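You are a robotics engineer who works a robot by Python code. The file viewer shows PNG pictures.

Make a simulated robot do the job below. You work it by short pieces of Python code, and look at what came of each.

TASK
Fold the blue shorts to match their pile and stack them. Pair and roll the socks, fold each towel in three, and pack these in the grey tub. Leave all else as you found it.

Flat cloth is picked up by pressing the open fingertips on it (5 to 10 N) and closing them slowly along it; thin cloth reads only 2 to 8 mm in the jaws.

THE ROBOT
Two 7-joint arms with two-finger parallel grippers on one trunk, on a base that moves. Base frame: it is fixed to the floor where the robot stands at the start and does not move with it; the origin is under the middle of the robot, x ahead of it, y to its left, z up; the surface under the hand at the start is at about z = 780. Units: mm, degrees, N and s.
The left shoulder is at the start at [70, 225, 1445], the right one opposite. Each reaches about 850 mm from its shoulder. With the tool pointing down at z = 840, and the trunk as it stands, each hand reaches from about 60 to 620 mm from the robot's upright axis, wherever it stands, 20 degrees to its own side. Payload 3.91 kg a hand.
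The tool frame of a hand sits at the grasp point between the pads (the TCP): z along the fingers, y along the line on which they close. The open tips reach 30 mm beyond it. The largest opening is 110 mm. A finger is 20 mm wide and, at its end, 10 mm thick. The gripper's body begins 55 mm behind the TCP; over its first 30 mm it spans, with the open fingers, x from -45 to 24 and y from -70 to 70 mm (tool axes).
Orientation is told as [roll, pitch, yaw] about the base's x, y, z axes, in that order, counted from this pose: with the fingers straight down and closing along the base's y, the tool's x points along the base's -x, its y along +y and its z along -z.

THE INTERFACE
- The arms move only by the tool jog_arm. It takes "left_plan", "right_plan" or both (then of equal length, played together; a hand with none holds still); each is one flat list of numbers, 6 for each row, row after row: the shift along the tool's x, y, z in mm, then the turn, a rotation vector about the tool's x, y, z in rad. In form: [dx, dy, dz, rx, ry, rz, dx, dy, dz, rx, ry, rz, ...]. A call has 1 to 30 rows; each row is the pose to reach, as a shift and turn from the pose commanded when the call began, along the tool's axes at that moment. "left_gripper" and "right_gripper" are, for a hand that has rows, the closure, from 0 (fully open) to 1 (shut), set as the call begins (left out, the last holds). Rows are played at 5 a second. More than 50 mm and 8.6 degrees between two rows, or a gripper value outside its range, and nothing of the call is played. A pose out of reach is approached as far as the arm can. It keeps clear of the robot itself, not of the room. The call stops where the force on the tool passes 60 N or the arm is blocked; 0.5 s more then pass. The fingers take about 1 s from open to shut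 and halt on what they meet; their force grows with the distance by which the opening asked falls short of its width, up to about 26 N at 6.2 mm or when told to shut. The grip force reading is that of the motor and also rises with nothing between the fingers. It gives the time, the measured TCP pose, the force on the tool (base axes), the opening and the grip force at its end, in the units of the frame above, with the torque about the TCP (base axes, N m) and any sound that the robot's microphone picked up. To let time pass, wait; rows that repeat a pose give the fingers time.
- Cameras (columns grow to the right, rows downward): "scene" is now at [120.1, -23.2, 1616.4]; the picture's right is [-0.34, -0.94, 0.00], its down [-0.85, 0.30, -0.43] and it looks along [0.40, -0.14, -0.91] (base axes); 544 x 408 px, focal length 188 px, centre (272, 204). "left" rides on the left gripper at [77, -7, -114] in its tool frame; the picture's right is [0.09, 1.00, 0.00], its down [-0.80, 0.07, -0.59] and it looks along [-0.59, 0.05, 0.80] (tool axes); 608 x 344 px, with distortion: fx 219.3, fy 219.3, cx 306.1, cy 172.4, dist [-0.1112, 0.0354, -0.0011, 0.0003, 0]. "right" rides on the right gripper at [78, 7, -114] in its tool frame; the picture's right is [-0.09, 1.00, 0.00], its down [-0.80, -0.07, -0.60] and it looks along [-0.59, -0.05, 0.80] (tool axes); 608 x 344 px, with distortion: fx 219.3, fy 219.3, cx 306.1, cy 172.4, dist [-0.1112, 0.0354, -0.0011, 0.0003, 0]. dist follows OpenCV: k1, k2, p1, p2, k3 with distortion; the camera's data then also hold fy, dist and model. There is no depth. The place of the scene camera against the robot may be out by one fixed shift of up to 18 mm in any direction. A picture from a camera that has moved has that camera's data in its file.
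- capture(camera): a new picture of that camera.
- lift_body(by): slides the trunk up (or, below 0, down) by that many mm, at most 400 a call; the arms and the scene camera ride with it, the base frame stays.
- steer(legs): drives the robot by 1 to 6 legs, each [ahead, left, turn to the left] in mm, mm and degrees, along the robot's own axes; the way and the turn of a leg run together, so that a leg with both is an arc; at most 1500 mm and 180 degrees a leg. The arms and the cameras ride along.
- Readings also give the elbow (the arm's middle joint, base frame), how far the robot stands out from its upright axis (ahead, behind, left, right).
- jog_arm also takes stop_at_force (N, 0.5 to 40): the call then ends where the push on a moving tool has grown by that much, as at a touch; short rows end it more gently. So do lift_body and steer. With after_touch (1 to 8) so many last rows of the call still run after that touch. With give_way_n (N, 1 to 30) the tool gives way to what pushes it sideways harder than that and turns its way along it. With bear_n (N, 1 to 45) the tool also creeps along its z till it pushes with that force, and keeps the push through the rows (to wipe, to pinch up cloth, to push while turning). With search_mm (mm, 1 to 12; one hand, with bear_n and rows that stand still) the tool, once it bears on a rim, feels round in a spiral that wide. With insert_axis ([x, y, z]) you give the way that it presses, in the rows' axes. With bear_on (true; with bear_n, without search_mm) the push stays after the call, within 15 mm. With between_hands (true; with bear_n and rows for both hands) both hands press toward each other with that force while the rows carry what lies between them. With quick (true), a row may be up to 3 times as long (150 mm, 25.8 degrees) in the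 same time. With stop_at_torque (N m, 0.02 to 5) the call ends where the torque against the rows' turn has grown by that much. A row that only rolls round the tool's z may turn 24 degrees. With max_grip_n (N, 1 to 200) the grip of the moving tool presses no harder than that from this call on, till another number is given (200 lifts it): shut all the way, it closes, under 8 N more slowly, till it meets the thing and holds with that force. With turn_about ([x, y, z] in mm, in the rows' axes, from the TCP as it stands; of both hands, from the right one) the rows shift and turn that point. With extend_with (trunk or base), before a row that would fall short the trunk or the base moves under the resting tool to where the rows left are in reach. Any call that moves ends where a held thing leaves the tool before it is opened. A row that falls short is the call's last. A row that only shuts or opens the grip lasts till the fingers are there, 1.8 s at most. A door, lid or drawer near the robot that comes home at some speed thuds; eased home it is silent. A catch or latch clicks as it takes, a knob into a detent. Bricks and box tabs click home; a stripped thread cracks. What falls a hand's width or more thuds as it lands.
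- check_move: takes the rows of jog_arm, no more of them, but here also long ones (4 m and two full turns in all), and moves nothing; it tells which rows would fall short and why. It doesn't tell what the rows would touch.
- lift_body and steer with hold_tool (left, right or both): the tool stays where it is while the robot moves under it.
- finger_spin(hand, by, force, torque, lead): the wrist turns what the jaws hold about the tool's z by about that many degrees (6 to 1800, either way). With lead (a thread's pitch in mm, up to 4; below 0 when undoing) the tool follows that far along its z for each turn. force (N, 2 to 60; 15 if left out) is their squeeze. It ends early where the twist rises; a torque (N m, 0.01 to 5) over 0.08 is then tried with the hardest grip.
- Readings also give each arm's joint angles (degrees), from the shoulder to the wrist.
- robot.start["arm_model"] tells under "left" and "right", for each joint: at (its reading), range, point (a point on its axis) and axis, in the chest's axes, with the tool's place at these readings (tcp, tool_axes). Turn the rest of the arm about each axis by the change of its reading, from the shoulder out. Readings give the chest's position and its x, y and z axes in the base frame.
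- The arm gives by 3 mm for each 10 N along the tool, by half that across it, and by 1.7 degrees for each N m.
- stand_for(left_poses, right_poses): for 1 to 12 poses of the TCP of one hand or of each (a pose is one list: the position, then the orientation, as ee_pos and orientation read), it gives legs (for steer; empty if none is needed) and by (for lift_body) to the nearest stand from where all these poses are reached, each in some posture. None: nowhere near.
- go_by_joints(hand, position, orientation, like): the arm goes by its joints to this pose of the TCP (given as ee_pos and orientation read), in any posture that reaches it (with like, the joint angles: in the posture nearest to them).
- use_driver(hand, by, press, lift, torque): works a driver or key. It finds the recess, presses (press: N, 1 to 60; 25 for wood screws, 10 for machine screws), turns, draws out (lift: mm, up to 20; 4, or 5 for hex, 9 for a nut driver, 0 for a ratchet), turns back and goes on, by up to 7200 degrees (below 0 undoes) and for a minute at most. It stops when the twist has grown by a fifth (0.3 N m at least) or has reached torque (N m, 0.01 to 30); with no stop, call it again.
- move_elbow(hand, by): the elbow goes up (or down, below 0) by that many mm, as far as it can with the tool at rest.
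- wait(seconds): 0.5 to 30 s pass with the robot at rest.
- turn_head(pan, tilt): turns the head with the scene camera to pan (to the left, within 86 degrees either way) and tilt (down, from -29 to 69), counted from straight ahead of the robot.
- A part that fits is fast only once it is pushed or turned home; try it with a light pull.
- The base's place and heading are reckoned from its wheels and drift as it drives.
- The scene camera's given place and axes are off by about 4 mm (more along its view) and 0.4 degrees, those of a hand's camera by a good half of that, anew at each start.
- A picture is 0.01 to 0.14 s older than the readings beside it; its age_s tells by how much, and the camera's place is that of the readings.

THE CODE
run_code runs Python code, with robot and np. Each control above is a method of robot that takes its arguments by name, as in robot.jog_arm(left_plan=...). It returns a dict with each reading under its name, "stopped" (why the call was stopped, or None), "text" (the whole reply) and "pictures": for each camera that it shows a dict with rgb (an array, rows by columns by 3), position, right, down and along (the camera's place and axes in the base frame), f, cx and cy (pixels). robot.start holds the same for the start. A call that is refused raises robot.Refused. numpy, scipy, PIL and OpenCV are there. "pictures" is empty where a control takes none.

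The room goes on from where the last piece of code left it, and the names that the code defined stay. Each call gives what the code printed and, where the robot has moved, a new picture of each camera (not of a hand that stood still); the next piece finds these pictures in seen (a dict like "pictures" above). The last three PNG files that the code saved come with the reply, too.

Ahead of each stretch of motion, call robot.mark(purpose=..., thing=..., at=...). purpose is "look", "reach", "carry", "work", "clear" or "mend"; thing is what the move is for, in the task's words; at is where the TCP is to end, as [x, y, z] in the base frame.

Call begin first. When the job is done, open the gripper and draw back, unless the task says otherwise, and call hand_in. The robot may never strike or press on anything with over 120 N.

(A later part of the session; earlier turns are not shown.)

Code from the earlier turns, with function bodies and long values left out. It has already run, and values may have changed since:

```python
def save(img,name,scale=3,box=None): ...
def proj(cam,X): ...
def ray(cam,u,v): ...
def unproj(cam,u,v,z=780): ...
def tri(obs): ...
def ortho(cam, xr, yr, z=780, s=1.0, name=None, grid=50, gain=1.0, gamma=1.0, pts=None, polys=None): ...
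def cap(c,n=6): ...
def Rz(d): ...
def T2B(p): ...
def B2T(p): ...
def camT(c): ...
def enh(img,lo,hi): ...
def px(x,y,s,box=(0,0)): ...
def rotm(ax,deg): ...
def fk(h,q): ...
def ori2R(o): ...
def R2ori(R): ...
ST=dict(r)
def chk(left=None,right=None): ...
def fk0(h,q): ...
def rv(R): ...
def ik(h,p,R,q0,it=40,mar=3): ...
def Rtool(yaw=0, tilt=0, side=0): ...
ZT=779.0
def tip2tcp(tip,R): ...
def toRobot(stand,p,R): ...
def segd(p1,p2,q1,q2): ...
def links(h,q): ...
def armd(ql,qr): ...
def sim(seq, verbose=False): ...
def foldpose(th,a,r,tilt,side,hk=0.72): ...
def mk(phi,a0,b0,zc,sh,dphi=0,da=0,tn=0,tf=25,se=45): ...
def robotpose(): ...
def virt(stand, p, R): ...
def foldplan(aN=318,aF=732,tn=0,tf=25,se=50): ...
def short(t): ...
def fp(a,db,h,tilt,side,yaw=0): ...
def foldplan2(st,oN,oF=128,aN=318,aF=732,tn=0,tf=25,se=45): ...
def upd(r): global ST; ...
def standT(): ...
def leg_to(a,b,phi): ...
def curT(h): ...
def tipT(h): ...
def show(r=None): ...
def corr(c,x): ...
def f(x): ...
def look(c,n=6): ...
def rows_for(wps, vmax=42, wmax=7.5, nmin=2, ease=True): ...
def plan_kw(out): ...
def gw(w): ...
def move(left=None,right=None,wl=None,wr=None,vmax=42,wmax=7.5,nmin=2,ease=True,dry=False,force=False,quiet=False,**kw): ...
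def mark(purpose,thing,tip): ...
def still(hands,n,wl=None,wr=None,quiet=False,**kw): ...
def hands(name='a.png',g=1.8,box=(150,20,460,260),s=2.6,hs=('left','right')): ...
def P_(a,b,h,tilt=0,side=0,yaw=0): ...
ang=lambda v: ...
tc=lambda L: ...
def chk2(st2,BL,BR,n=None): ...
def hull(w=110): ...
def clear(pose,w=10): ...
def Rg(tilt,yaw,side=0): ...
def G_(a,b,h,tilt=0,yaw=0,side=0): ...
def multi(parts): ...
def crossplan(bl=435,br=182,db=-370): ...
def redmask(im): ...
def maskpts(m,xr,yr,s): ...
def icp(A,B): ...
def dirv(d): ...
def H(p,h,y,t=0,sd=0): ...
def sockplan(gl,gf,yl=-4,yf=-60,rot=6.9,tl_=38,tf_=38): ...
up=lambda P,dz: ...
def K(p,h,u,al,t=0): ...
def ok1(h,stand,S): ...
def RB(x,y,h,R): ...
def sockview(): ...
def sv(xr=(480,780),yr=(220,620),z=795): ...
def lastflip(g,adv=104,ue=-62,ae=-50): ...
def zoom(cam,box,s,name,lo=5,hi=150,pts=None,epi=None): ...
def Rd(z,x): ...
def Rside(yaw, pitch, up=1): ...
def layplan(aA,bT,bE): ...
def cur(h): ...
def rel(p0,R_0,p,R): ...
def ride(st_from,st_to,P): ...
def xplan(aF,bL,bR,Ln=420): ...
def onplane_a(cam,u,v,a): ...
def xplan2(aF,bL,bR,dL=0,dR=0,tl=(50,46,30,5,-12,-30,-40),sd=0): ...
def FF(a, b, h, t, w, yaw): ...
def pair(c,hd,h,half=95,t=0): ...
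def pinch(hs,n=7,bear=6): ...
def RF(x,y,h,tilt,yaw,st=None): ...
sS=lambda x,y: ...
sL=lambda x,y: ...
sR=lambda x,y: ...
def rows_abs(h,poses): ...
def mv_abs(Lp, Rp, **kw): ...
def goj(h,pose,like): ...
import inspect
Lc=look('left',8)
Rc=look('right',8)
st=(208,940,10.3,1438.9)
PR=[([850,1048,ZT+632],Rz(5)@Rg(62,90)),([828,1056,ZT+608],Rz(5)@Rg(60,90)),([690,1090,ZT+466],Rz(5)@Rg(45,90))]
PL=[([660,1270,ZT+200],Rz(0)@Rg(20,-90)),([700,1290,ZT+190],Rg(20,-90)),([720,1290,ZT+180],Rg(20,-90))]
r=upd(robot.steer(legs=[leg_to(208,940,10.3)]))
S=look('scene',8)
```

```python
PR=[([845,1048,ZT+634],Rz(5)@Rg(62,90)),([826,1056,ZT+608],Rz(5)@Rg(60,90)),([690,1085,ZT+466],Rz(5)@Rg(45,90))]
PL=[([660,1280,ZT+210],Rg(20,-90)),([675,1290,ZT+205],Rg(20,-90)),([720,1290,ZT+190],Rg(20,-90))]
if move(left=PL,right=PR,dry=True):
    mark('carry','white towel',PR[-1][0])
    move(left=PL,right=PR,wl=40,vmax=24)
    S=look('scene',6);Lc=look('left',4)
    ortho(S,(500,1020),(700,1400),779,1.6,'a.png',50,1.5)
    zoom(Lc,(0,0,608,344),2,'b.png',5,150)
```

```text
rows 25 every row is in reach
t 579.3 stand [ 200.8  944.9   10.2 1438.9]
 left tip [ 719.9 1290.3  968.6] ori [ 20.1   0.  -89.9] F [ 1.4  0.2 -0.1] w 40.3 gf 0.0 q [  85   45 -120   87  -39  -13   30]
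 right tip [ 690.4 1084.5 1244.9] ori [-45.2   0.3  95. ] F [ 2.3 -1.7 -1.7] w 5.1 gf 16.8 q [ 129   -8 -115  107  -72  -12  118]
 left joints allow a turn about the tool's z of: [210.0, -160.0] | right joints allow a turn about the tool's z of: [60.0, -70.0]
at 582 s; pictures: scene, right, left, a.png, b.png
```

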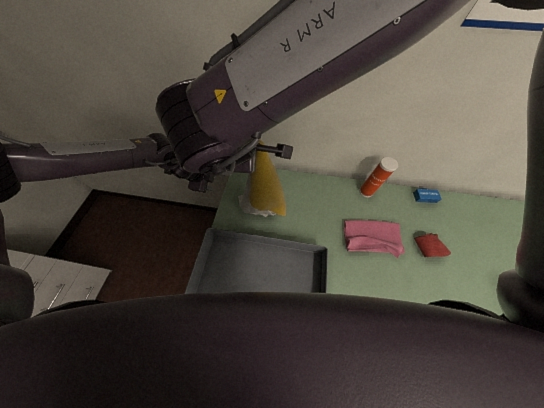

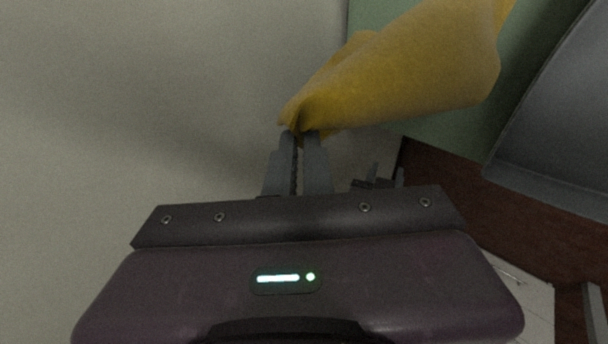

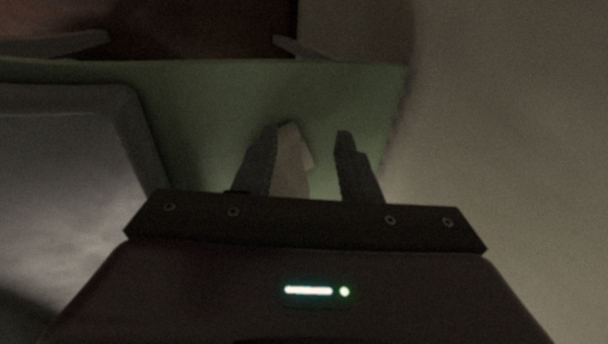

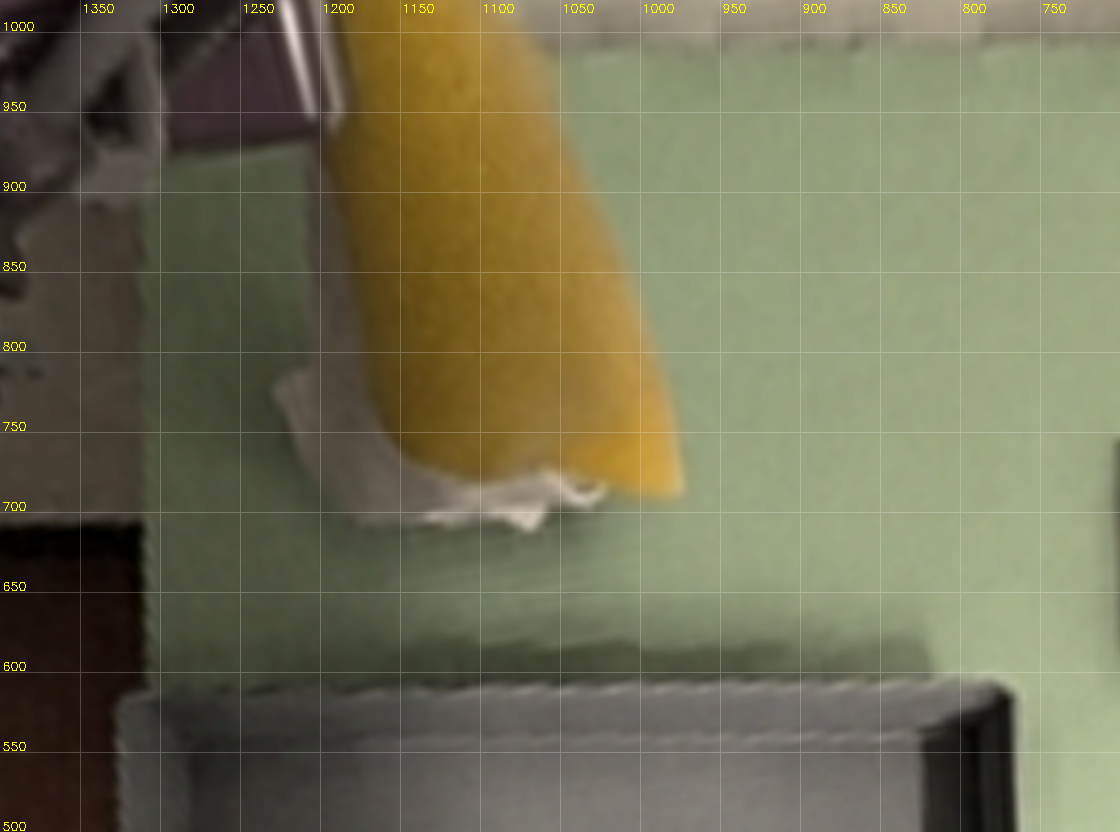

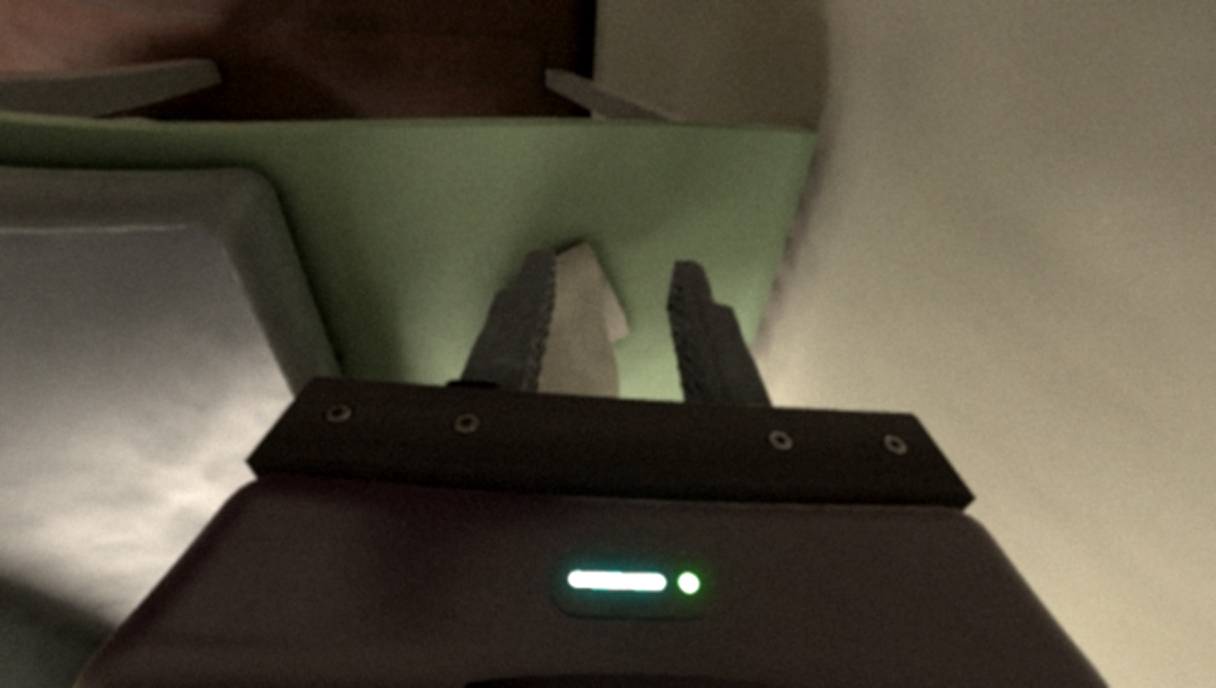

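```python
S=look('scene',12);Lc=look('left',12);Rc=look('right',8)
zoom(Lc,(240,100,370,210),9,'a.png',15,90)
zoom(S,(225,170,305,230),14,'b.png',15,130)
for u,v in [(294,121.5),(314,167),(307,170),(278,127)]: print(np.round(unproj(Lc,u,v,783)))
print(Lc['position'])
```

```text
[ 772. 1221.  783.]
[ 819. 1122.  783.]
[ 805. 1117.  783.]
[ 745. 1213.  783.]
[ 663.64704602 1367.27928687 1101.4       ]
at 582 s; pictures: a.png, b.png
```

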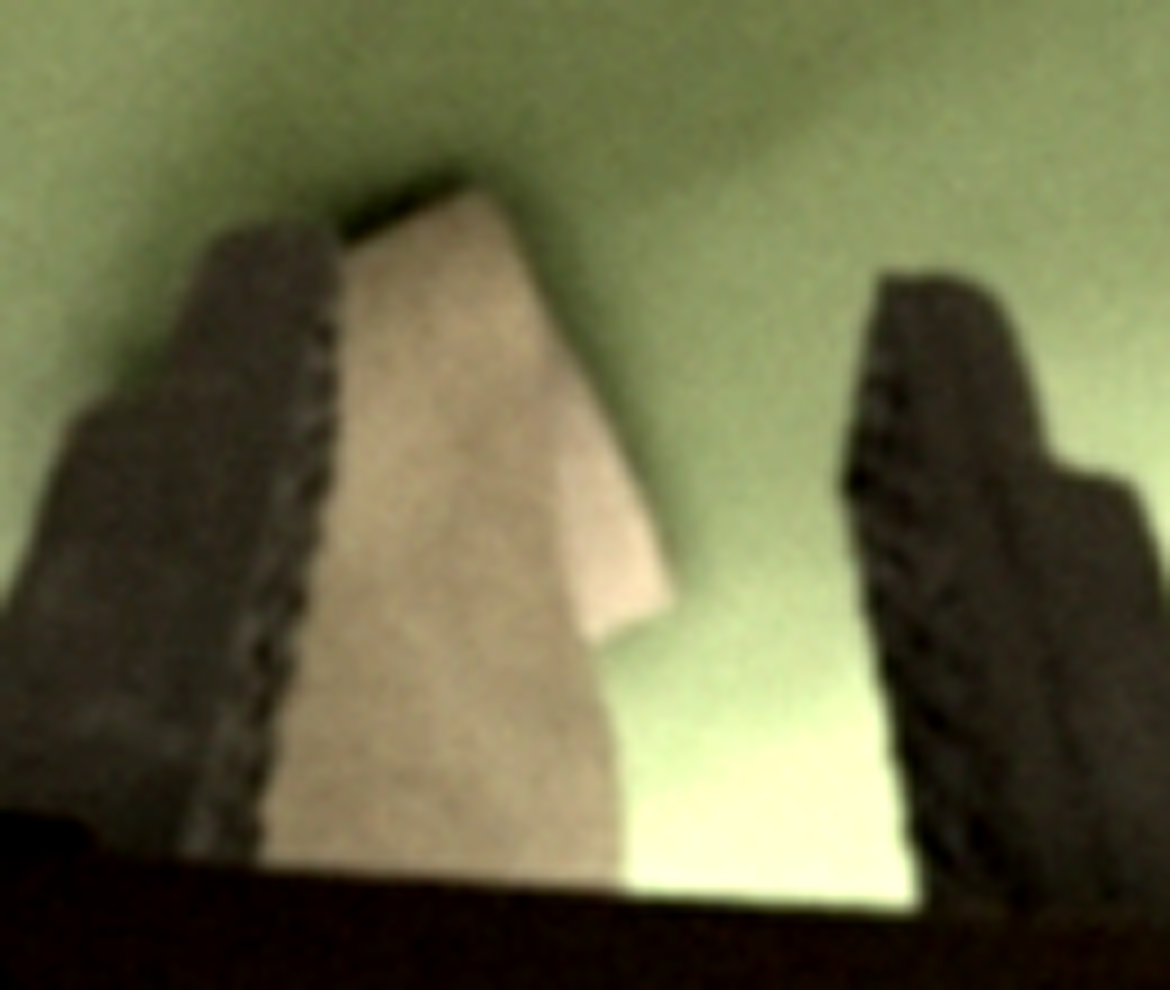

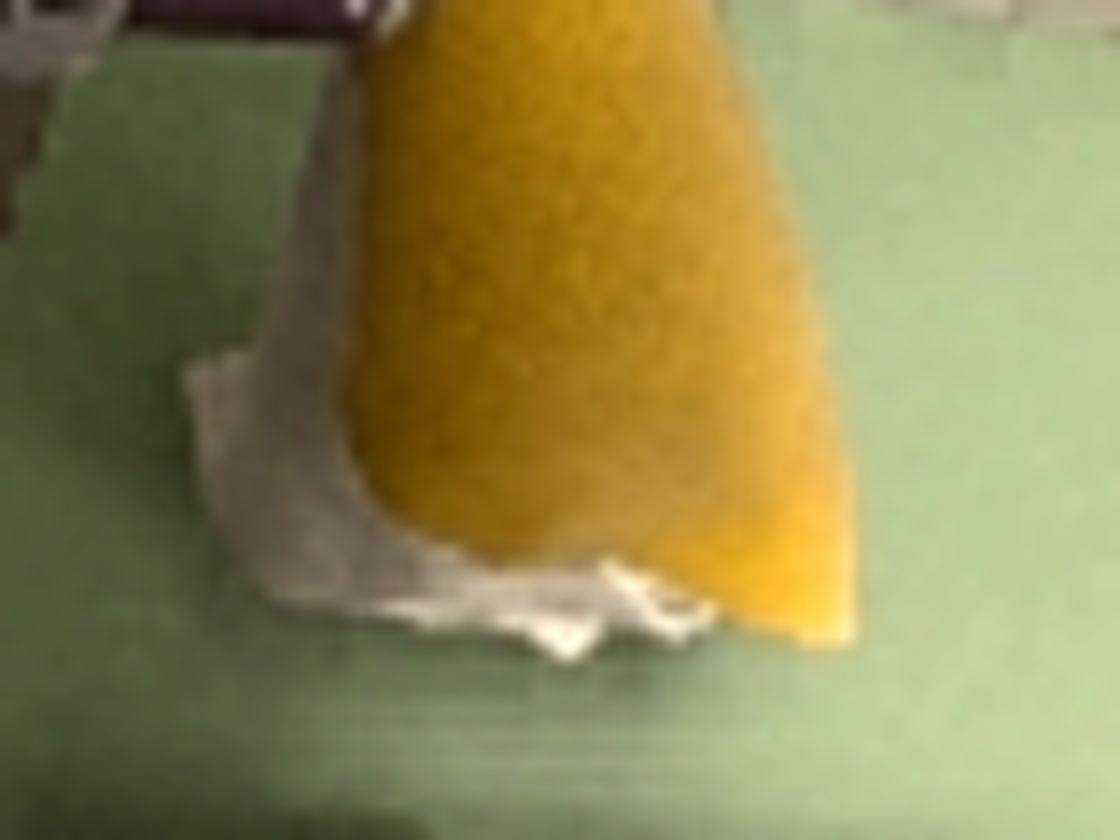

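```python
mark('carry','white towel',[610,1130,1245])
r=upd(robot.steer(legs=[leg_to(120,988,9)]));show(r)
print(standT(),tipT('left'),tipT('right'))
S=look('scene',6);Lc=look('left',6)
ortho(S,(380,1020),(700,1400),779,1.5,'a.png',50,1.5)
zoom(Lc,(150,40,460,220),4,'b.png',10,110)
```

```text
t 584.1 stand [ 124.8  987.8    9.2 1438.9]
 left tip [ 643.9 1324.3  969.9] ori [ 20.1   0.  -91.1] F [ 0.6 -1.7 -1.3] w 40.3 gf 0.0 q [  85   45 -120   87  -39  -13   30]
 right tip [ 608.9 1120.2 1246.1] ori [-45.3   0.4  93.8] F [ 1.9  1.  -2.5] w 5.1 gf 16.0 q [ 128   -8 -115  107  -72  -12  118]
(np.float64(124.76837169487403), np.float64(987.7675553613865), 9.2, 1438.9) [ 643.89658067 1324.29240381  969.92717244] [ 608.93630518 1120.20397036 1246.09867315]
at 588 s; pictures: scene, right, left, a.png, b.png
```

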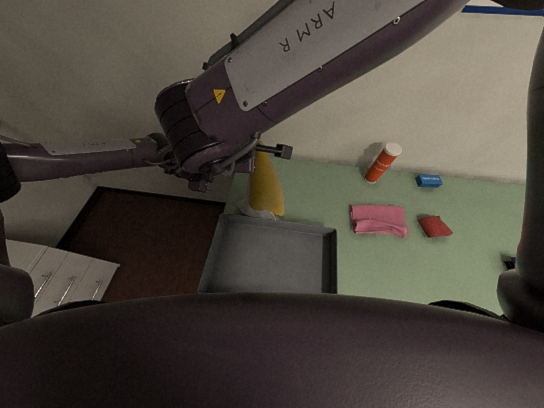

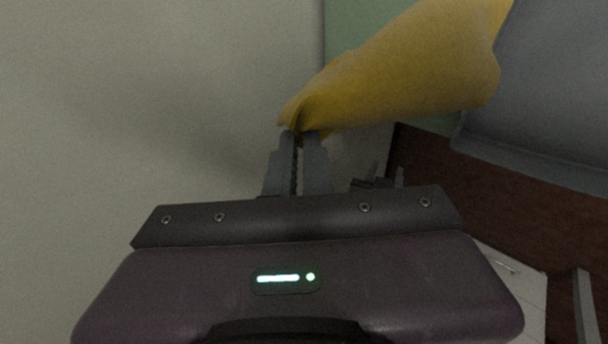

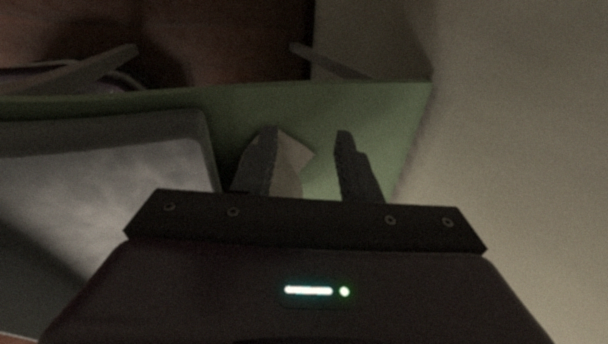

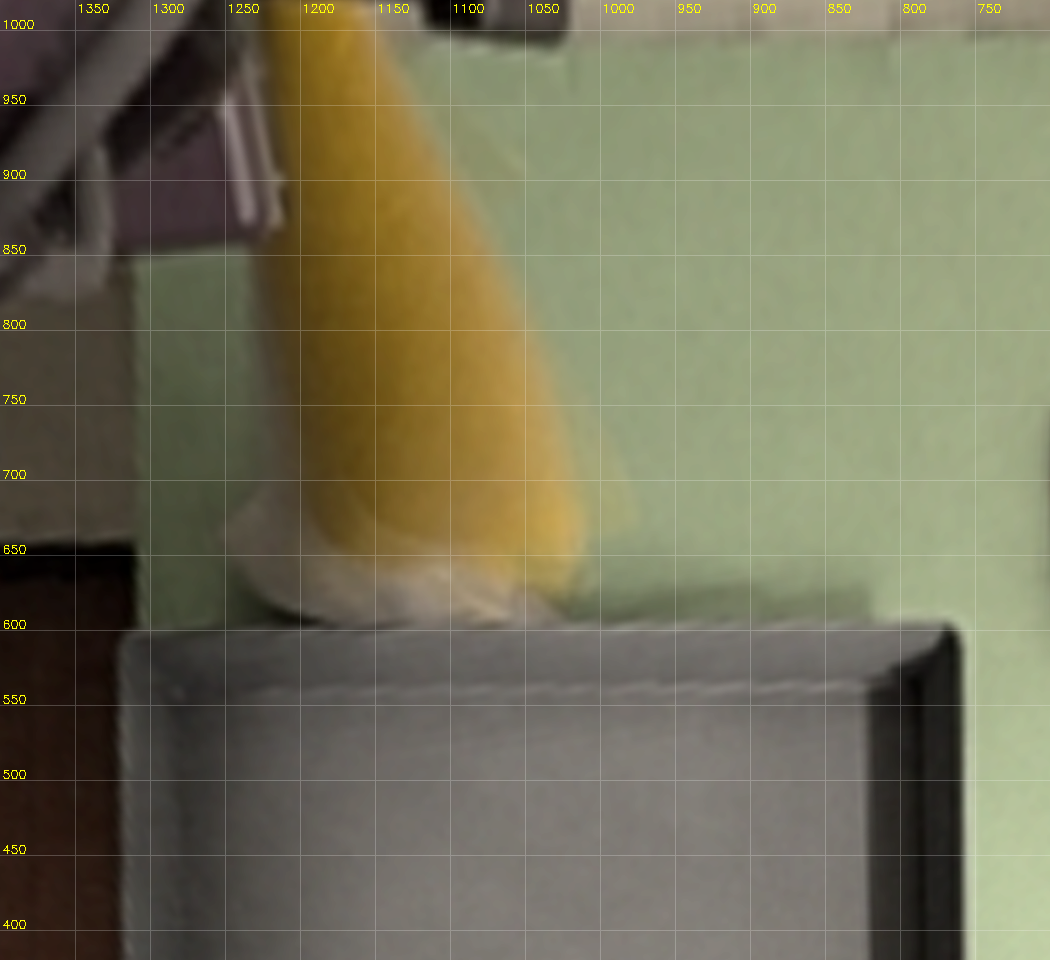

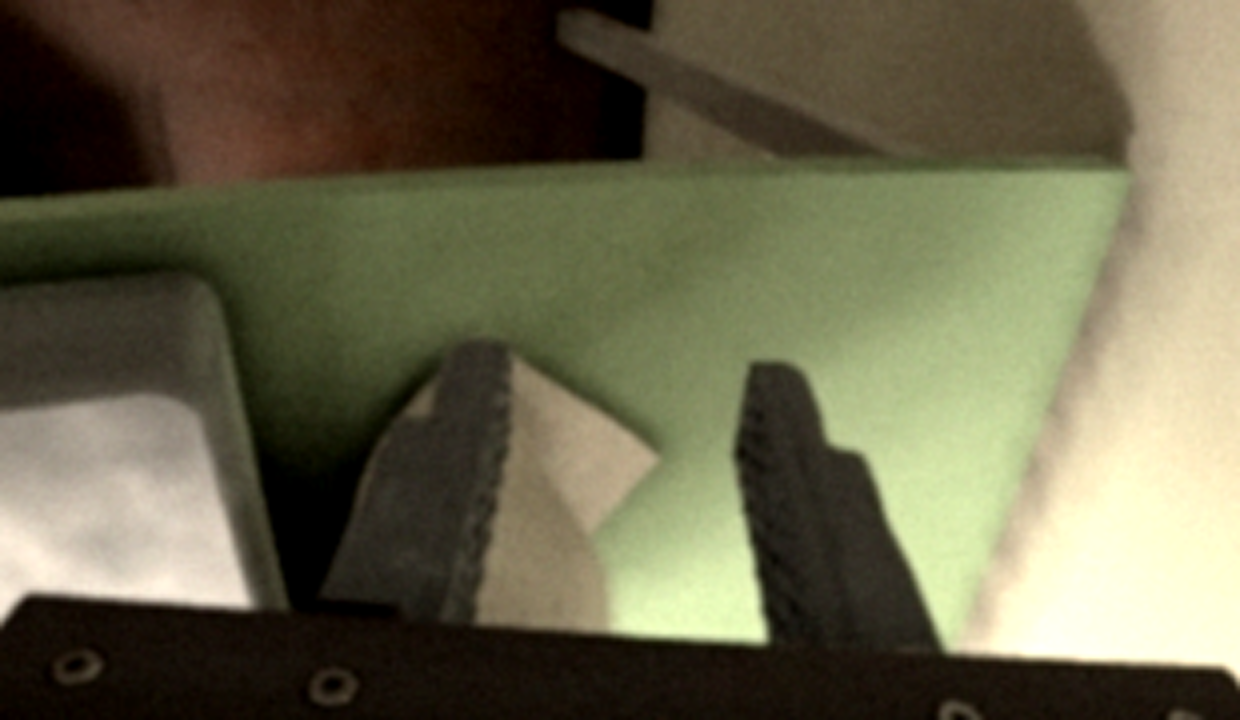

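```python
PR=[([550,1040,ZT+495],Rz(4)@Rg(43,90)),([490,972,ZT+480],Rz(2)@Rg(38,90)),([470,962,ZT+412],Rz(0)@Rg(32,90)),([335,965,ZT+255],Rz(0)@Rg(10,90))]
if move(right=PR,dry=True):
    mark('carry','yellow towel',PR[-1][0])
    move(right=PR,vmax=24)
    S=look('scene',6);Lc=look('left',6);Rc=look('right',6)
    ortho(S,(350,900),(700,1400),779,1.5,'a.png',50,1.5)
    zoom(Lc,(100,40,460,260),3,'b.png',10,110)
    zoom(Rc,(0,0,608,344),2,'c.png',10,130)
```

```text
rows 12 right hand would fall short: row 5, 6, 7, 8, 9, 10, 11, 12 (row 5: the arm would meet the robot's body; short by 35.0 mm and 3.0 degrees; no clear posture reaches the last pose from here; it does with the base -71.0 mm ahead and 71.0 to the left; it does with the tool turned by [-7.0, 13.0, -2.0] degrees about the base axes; with extend_with the robot looks for a place from which the rows are in reach)
at 590 s; pictures: scene
```

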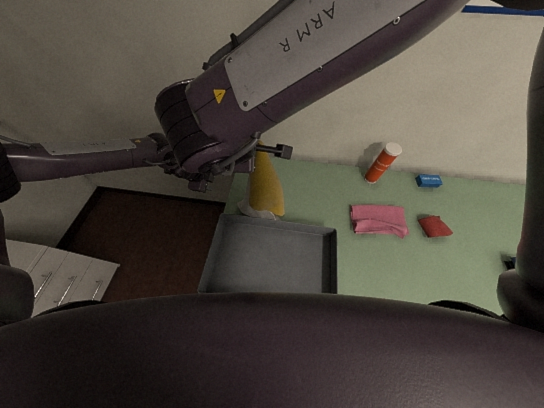

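```python
for a0 in (125,70,20):
    st=(a0,1000,9,1438.9)
    for t in ((30,18,10,-5),(20,5,0,-10),(43,38,32,10)):
        PR=[([550,1040,ZT+495],Rz(4)@Rg(t[0],90)),([490,972,ZT+480],Rz(2)@Rg(t[1],90)),([470,962,ZT+412],Rz(0)@Rg(t[2],90)),([335,965,ZT+255],Rz(0)@Rg(t[3],90))]
        print(a0,t,ok1('right',st,PR))
```

```text
125 (30, 18, 10, -5) ok
125 (20, 5, 0, -10) ok
125 (43, 38, 32, 10) r2:34
70 (30, 18, 10, -5) ok
70 (20, 5, 0, -10) ok
70 (43, 38, 32, 10) ok
20 (30, 18, 10, -5) ok
20 (20, 5, 0, -10) ok
20 (43, 38, 32, 10) ok
at 590 s; pictures: scene
```

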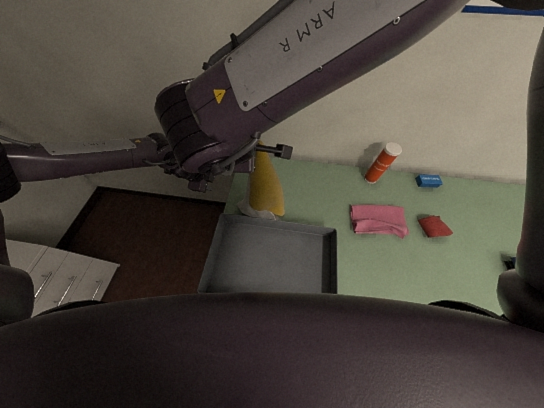

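```python
t=(30,18,10,-5)
PR=[([550,1040,ZT+495],Rz(4)@Rg(t[0],90)),([490,972,ZT+480],Rz(2)@Rg(t[1],90)),([470,962,ZT+412],Rz(0)@Rg(t[2],90)),([340,965,ZT+255],Rz(0)@Rg(t[3],90))]
if move(right=PR,dry=True):
    mark('carry','yellow towel',PR[-1][0])
    move(right=PR,vmax=24)
    S=look('scene',6);Lc=look('left',6);Rc=look('right',6)
    ortho(S,(350,900),(700,1400),779,1.5,'a.png',50,1.5)
    zoom(Lc,(100,40,460,260),3,'b.png',10,110)
    zoom(Rc,(0,0,608,344),2,'c.png',10,130)
```

```text
rows 12 every row is in reach
t 594.4 stand [ 125.2  987.5    9.2 1438.7]
 left tip [ 647.5 1321.8  968.8] ori [ 19.9   0.1 -91.2] F [ 0.2 -0.5  0.2] w 40.3 gf 0.1 q [  85   45 -120   87  -39  -13   30]
 right tip [ 343.1  962.5 1033.8] ori [ 5.3  0.  90. ] F [4.9 0.1 0.1] w 5.1 gf 16.1 q [ 100   12 -126  134  -55  -11  122]
 right joints allow a turn about the tool's z of: [50.0, -280.0]
at 596 s; pictures: scene, right, a.png, b.png, c.png
```

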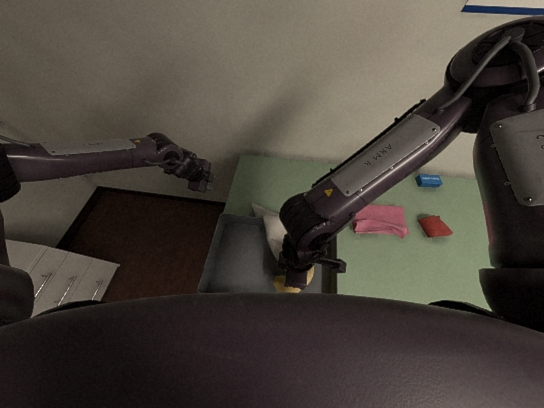

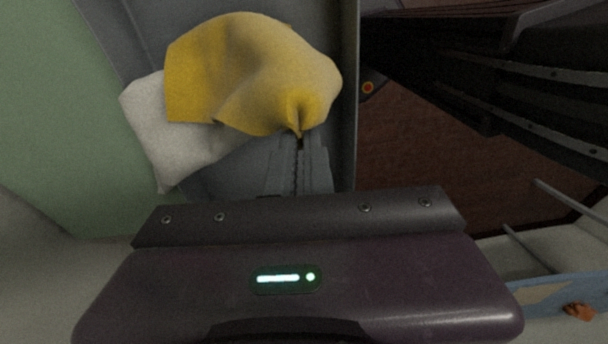

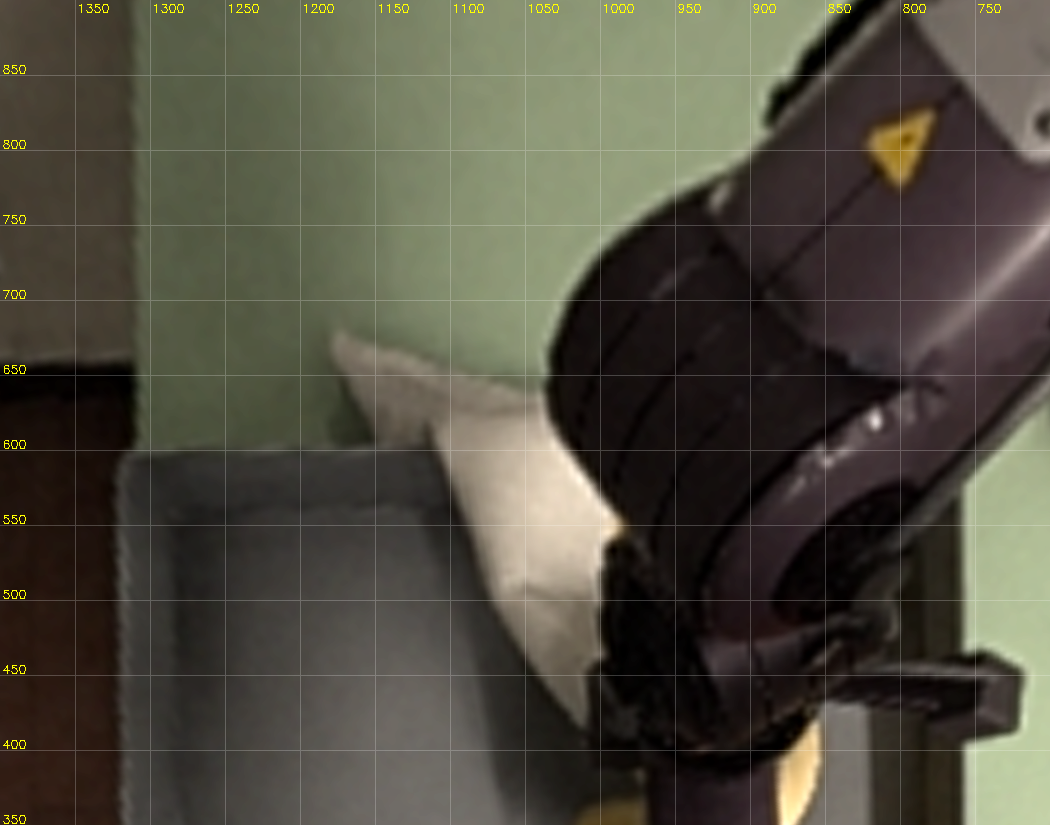

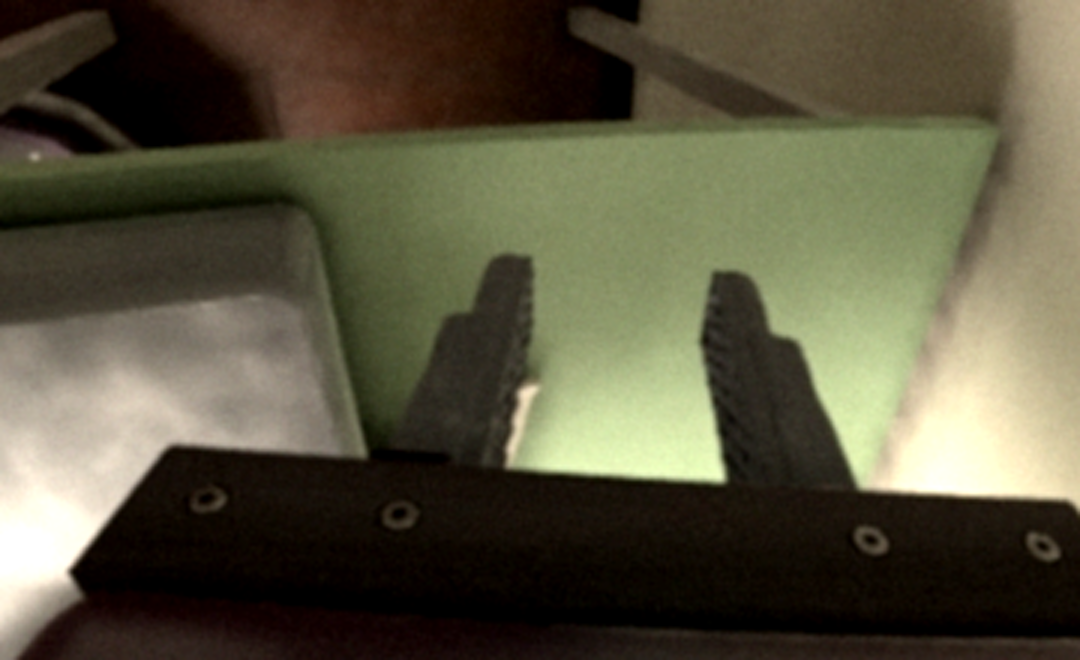

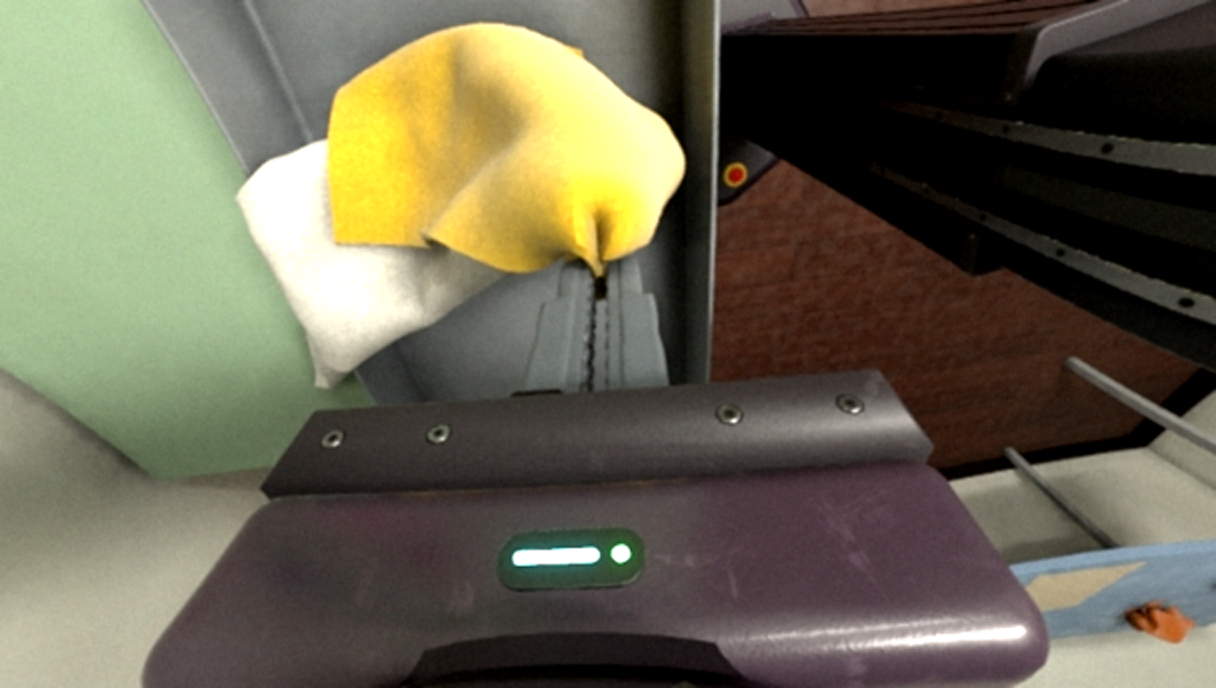

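```python
Rc=look('right',12);S=look('scene',8)
zoom(Rc,(100,0,370,210),4.5,'a.png',10,190)
for n,(u,v) in dict(tip=(290,24),Q=(167.5,121.5),Q2=(167,47),W2=(119,99),W1=(162,194),f=(213,120),bul=(343,80)).items():
    print(n,[np.round(unproj(Rc,u,v,z)).tolist() for z in (785,830,875,920)])
print(Rc['position'])
zoom(S,(230,180,360,300),8,'b.png',10,170)
```

```text
tip [[333.0, 889.0, 785.0], [335.0, 889.0, 830.0], [336.0, 888.0, 875.0], [338.0, 888.0, 920.0]]
Q [[581.0, 1014.0, 785.0], [554.0, 1000.0, 830.0], [528.0, 985.0, 875.0], [501.0, 970.0, 920.0]]
Q2 [[530.0, 896.0, 785.0], [509.0, 895.0, 830.0], [488.0, 893.0, 875.0], [468.0, 892.0, 920.0]]
W2 [[647.0, 961.0, 785.0], [613.0, 952.0, 830.0], [579.0, 944.0, 875.0], [545.0, 935.0, 920.0]]
W1 [[673.0, 1180.0, 785.0], [636.0, 1146.0, 830.0], [599.0, 1113.0, 875.0], [562.0, 1079.0, 920.0]]
f [[496.0, 1025.0, 785.0], [479.0, 1009.0, 830.0], [462.0, 993.0, 875.0], [446.0, 977.0, 920.0]]
bul [[251.0, 984.0, 785.0], [262.0, 972.0, 830.0], [273.0, 961.0, 875.0], [284.0, 950.0, 920.0]]
[ 347.67652165  885.48374613 1181.1624372 ]
at 596 s; pictures: a.png, b.png
```

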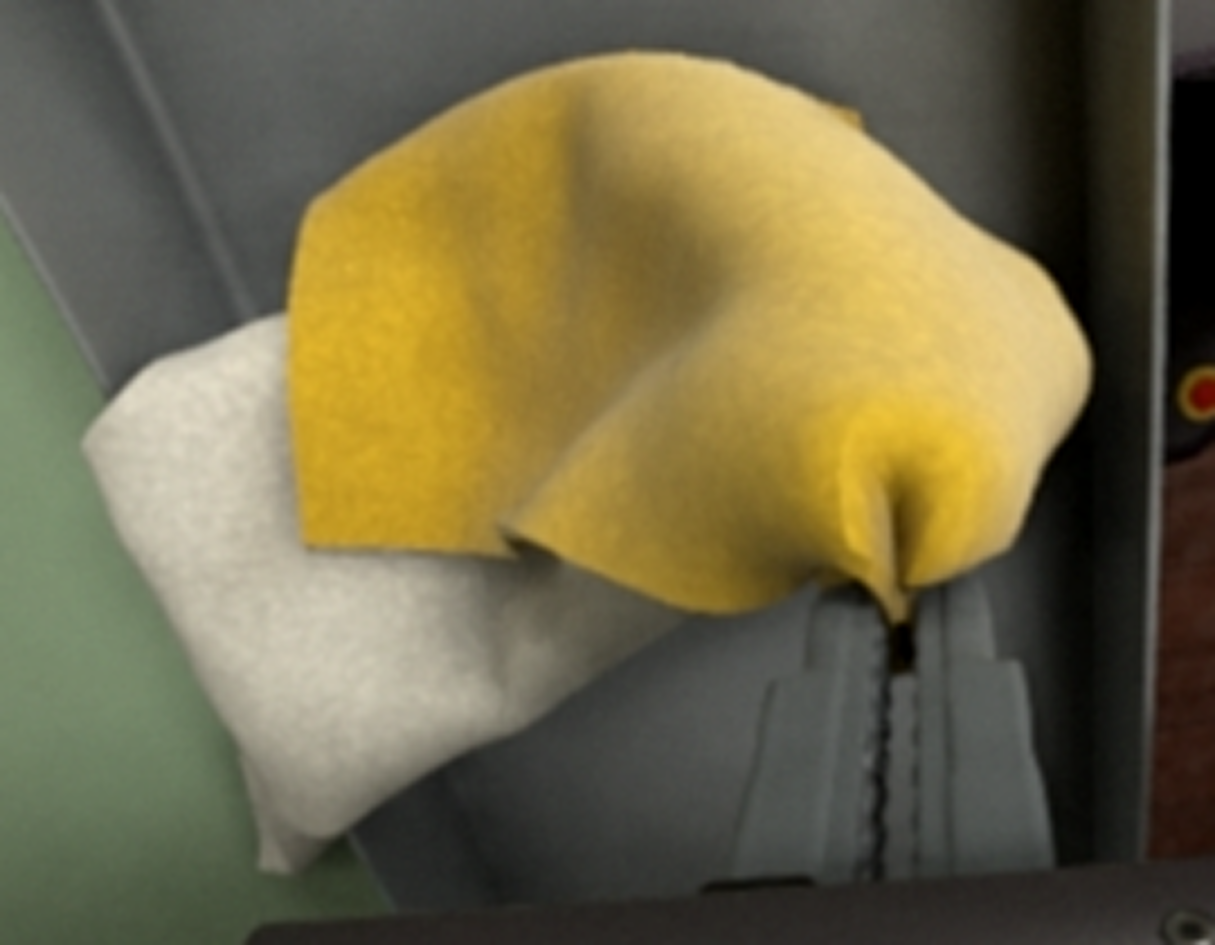

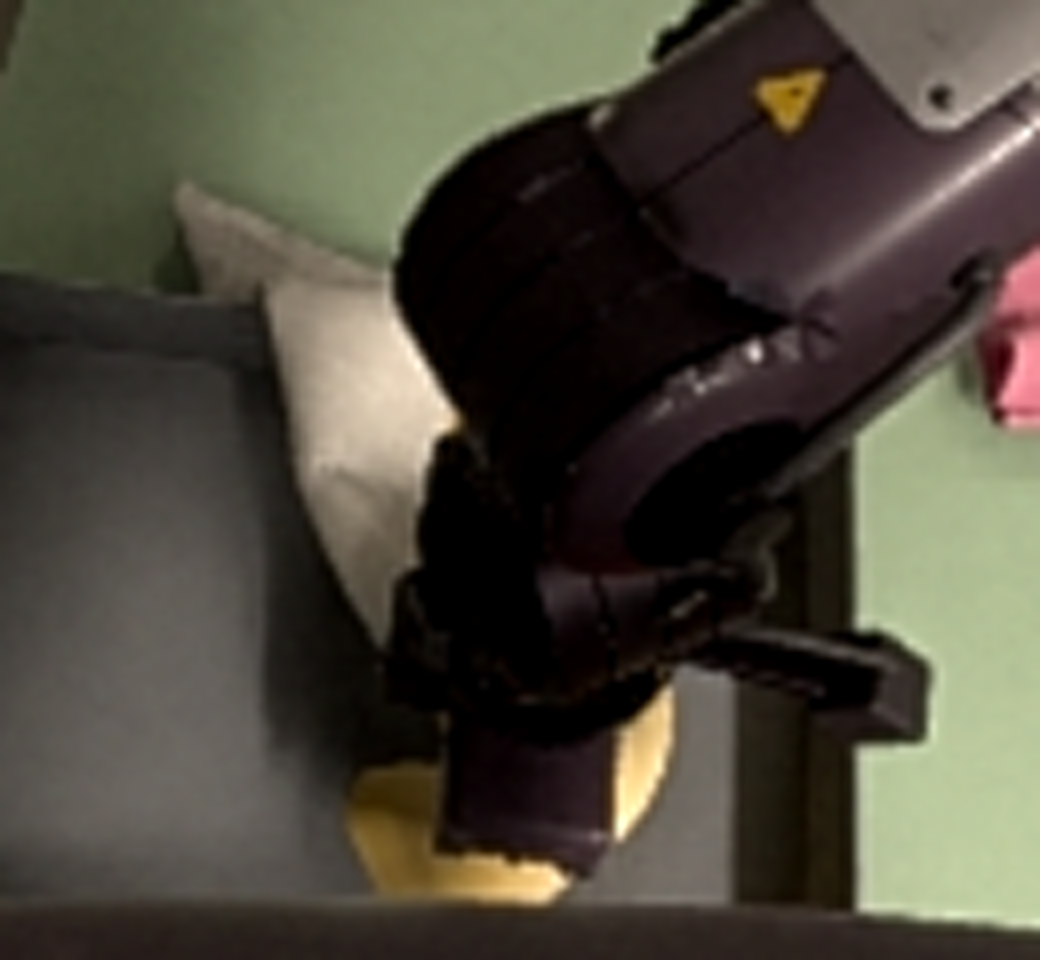

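```python
mark('carry','yellow towel',[375,965,ZT+80])
r=upd(robot.lift_body(by=-110,hold_tool='left'));show(r)
PR=[([372,965,ZT+85],Rg(0,90))]
PL=[([660,1240,ZT+150],Rz(-10)@Rg(8,-90))]
move(left=PL,right=PR,vmax=30,quiet=True)
mark('clear','yellow towel',[400,800,ZT+260])
still(['right'],3,wr=45,quiet=True)
PR=[([372,955,ZT+150],Rg(0,90)),([430,790,ZT+280],Rg(15,90))]
PL=[([660,1225,ZT+140],Rz(-12)@Rg(5,-90)),([660,1195,ZT+120],Rz(-15)@Rg(0,-90))]
move(left=PL,right=PR,vmax=36)
S=look('scene',8);Lc=look('left',8);Rc=look('right',8)
ortho(S,(330,800),(760,1340),783,2,'a.png',50,1.5)
zoom(Lc,(100,0,500,240),3,'b.png',10,130)
zoom(Rc,(100,0,500,240),3,'c.png',10,160)
```

```text
t 598.4 stand [ 125.2  987.5    9.2 1328.5]
 left tip [ 647.3 1321.9  970.4] ori [ 19.9   0.1 -91.2] F [-0.1  0.2 -1.8] w 40.3 gf 0.1 q [  98   52 -115   98  -54  -10   34]
 right tip [342.9 962.5 924.1] ori [ 5.3  0.  90. ] F [ 2.   1.1 -0.5] w 5.1 gf 16.1 q [ 100   12 -126  134  -55  -11  123]
rows 9 right hand would fall short: row 5, 6, 7, 8, 9 (row 5: joint 4 at its end (1 is at the shoulder); short by 15.0 mm and 1.0 degrees; the last pose is in reach with the trunk moved by -250.0 mm; with extend_with the robot looks for a place from which the rows are in reach)
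Traceback (most recent call last):
  File "code196", line 10, in <module>
    move(left=PL,right=PR,vmax=36)
    ~~~~^^^^^^^^^^^^^^^^^^^^^^^^^^
  File "code17", line 60, in move
    raise RuntimeError('not in reach')
RuntimeError: not in reach
at 603 s; pictures: scene, right, left
```

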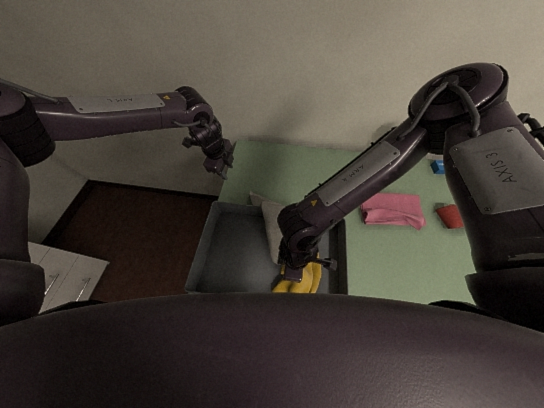

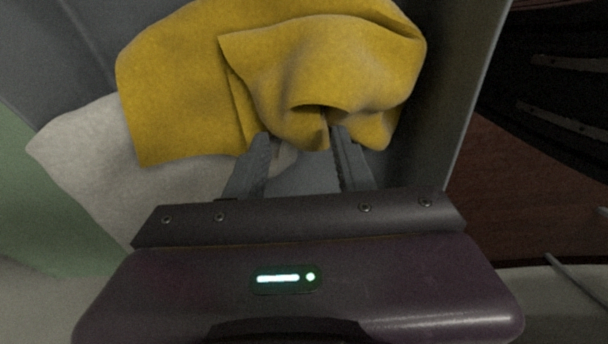

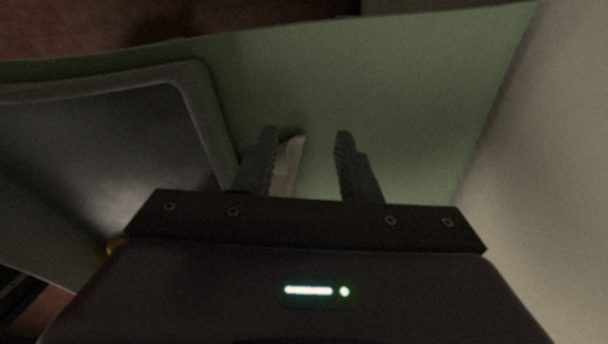

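```python
PR=[([385,955,ZT+150],Rg(0,90)),([560,820,ZT+210],Rg(5,90))]
PL=[([660,1225,ZT+140],Rz(-12)@Rg(5,-90)),([660,1195,ZT+120],Rz(-15)@Rg(0,-90))]
if move(left=PL,right=PR,dry=True):
    mark('clear','yellow towel',PR[-1][0])
    move(left=PL,right=PR,vmax=36)
    S=look('scene',8);Lc=look('left',8);Rc=look('right',8)
    ortho(S,(330,800),(760,1340),783,2,'a.png',50,1.5)
    zoom(Lc,(100,0,500,240),3,'b.png',10,130)
    zoom(Rc,(100,0,500,240),3,'c.png',10,160)
```

```text
rows 10 every row is in reach
t 605.7 stand [ 125.2  987.5    9.2 1328.8]
 left tip [ 659.9 1193.9  899.6] ori [ 0.000e+00 -1.000e-01 -1.054e+02] F [-1.  -1.7 -0.6] w 40.3 gf 0.2 q [  89   17 -117   68  -64    9   28]
 right tip [559.6 819.7 988.9] ori [-5.2 -0.2 89.8] F [ 3.5  0.7 -2.3] w 45.1 gf 0.0 q [ 112   56 -125  124  -68   -4   74]
 left joints allow a turn about the tool's z of: [220.0, -160.0] | right joints allow a turn about the tool's z of: [100.0, -250.0]
at 606 s; pictures: scene, right, left, a.png, b.png, c.png
```

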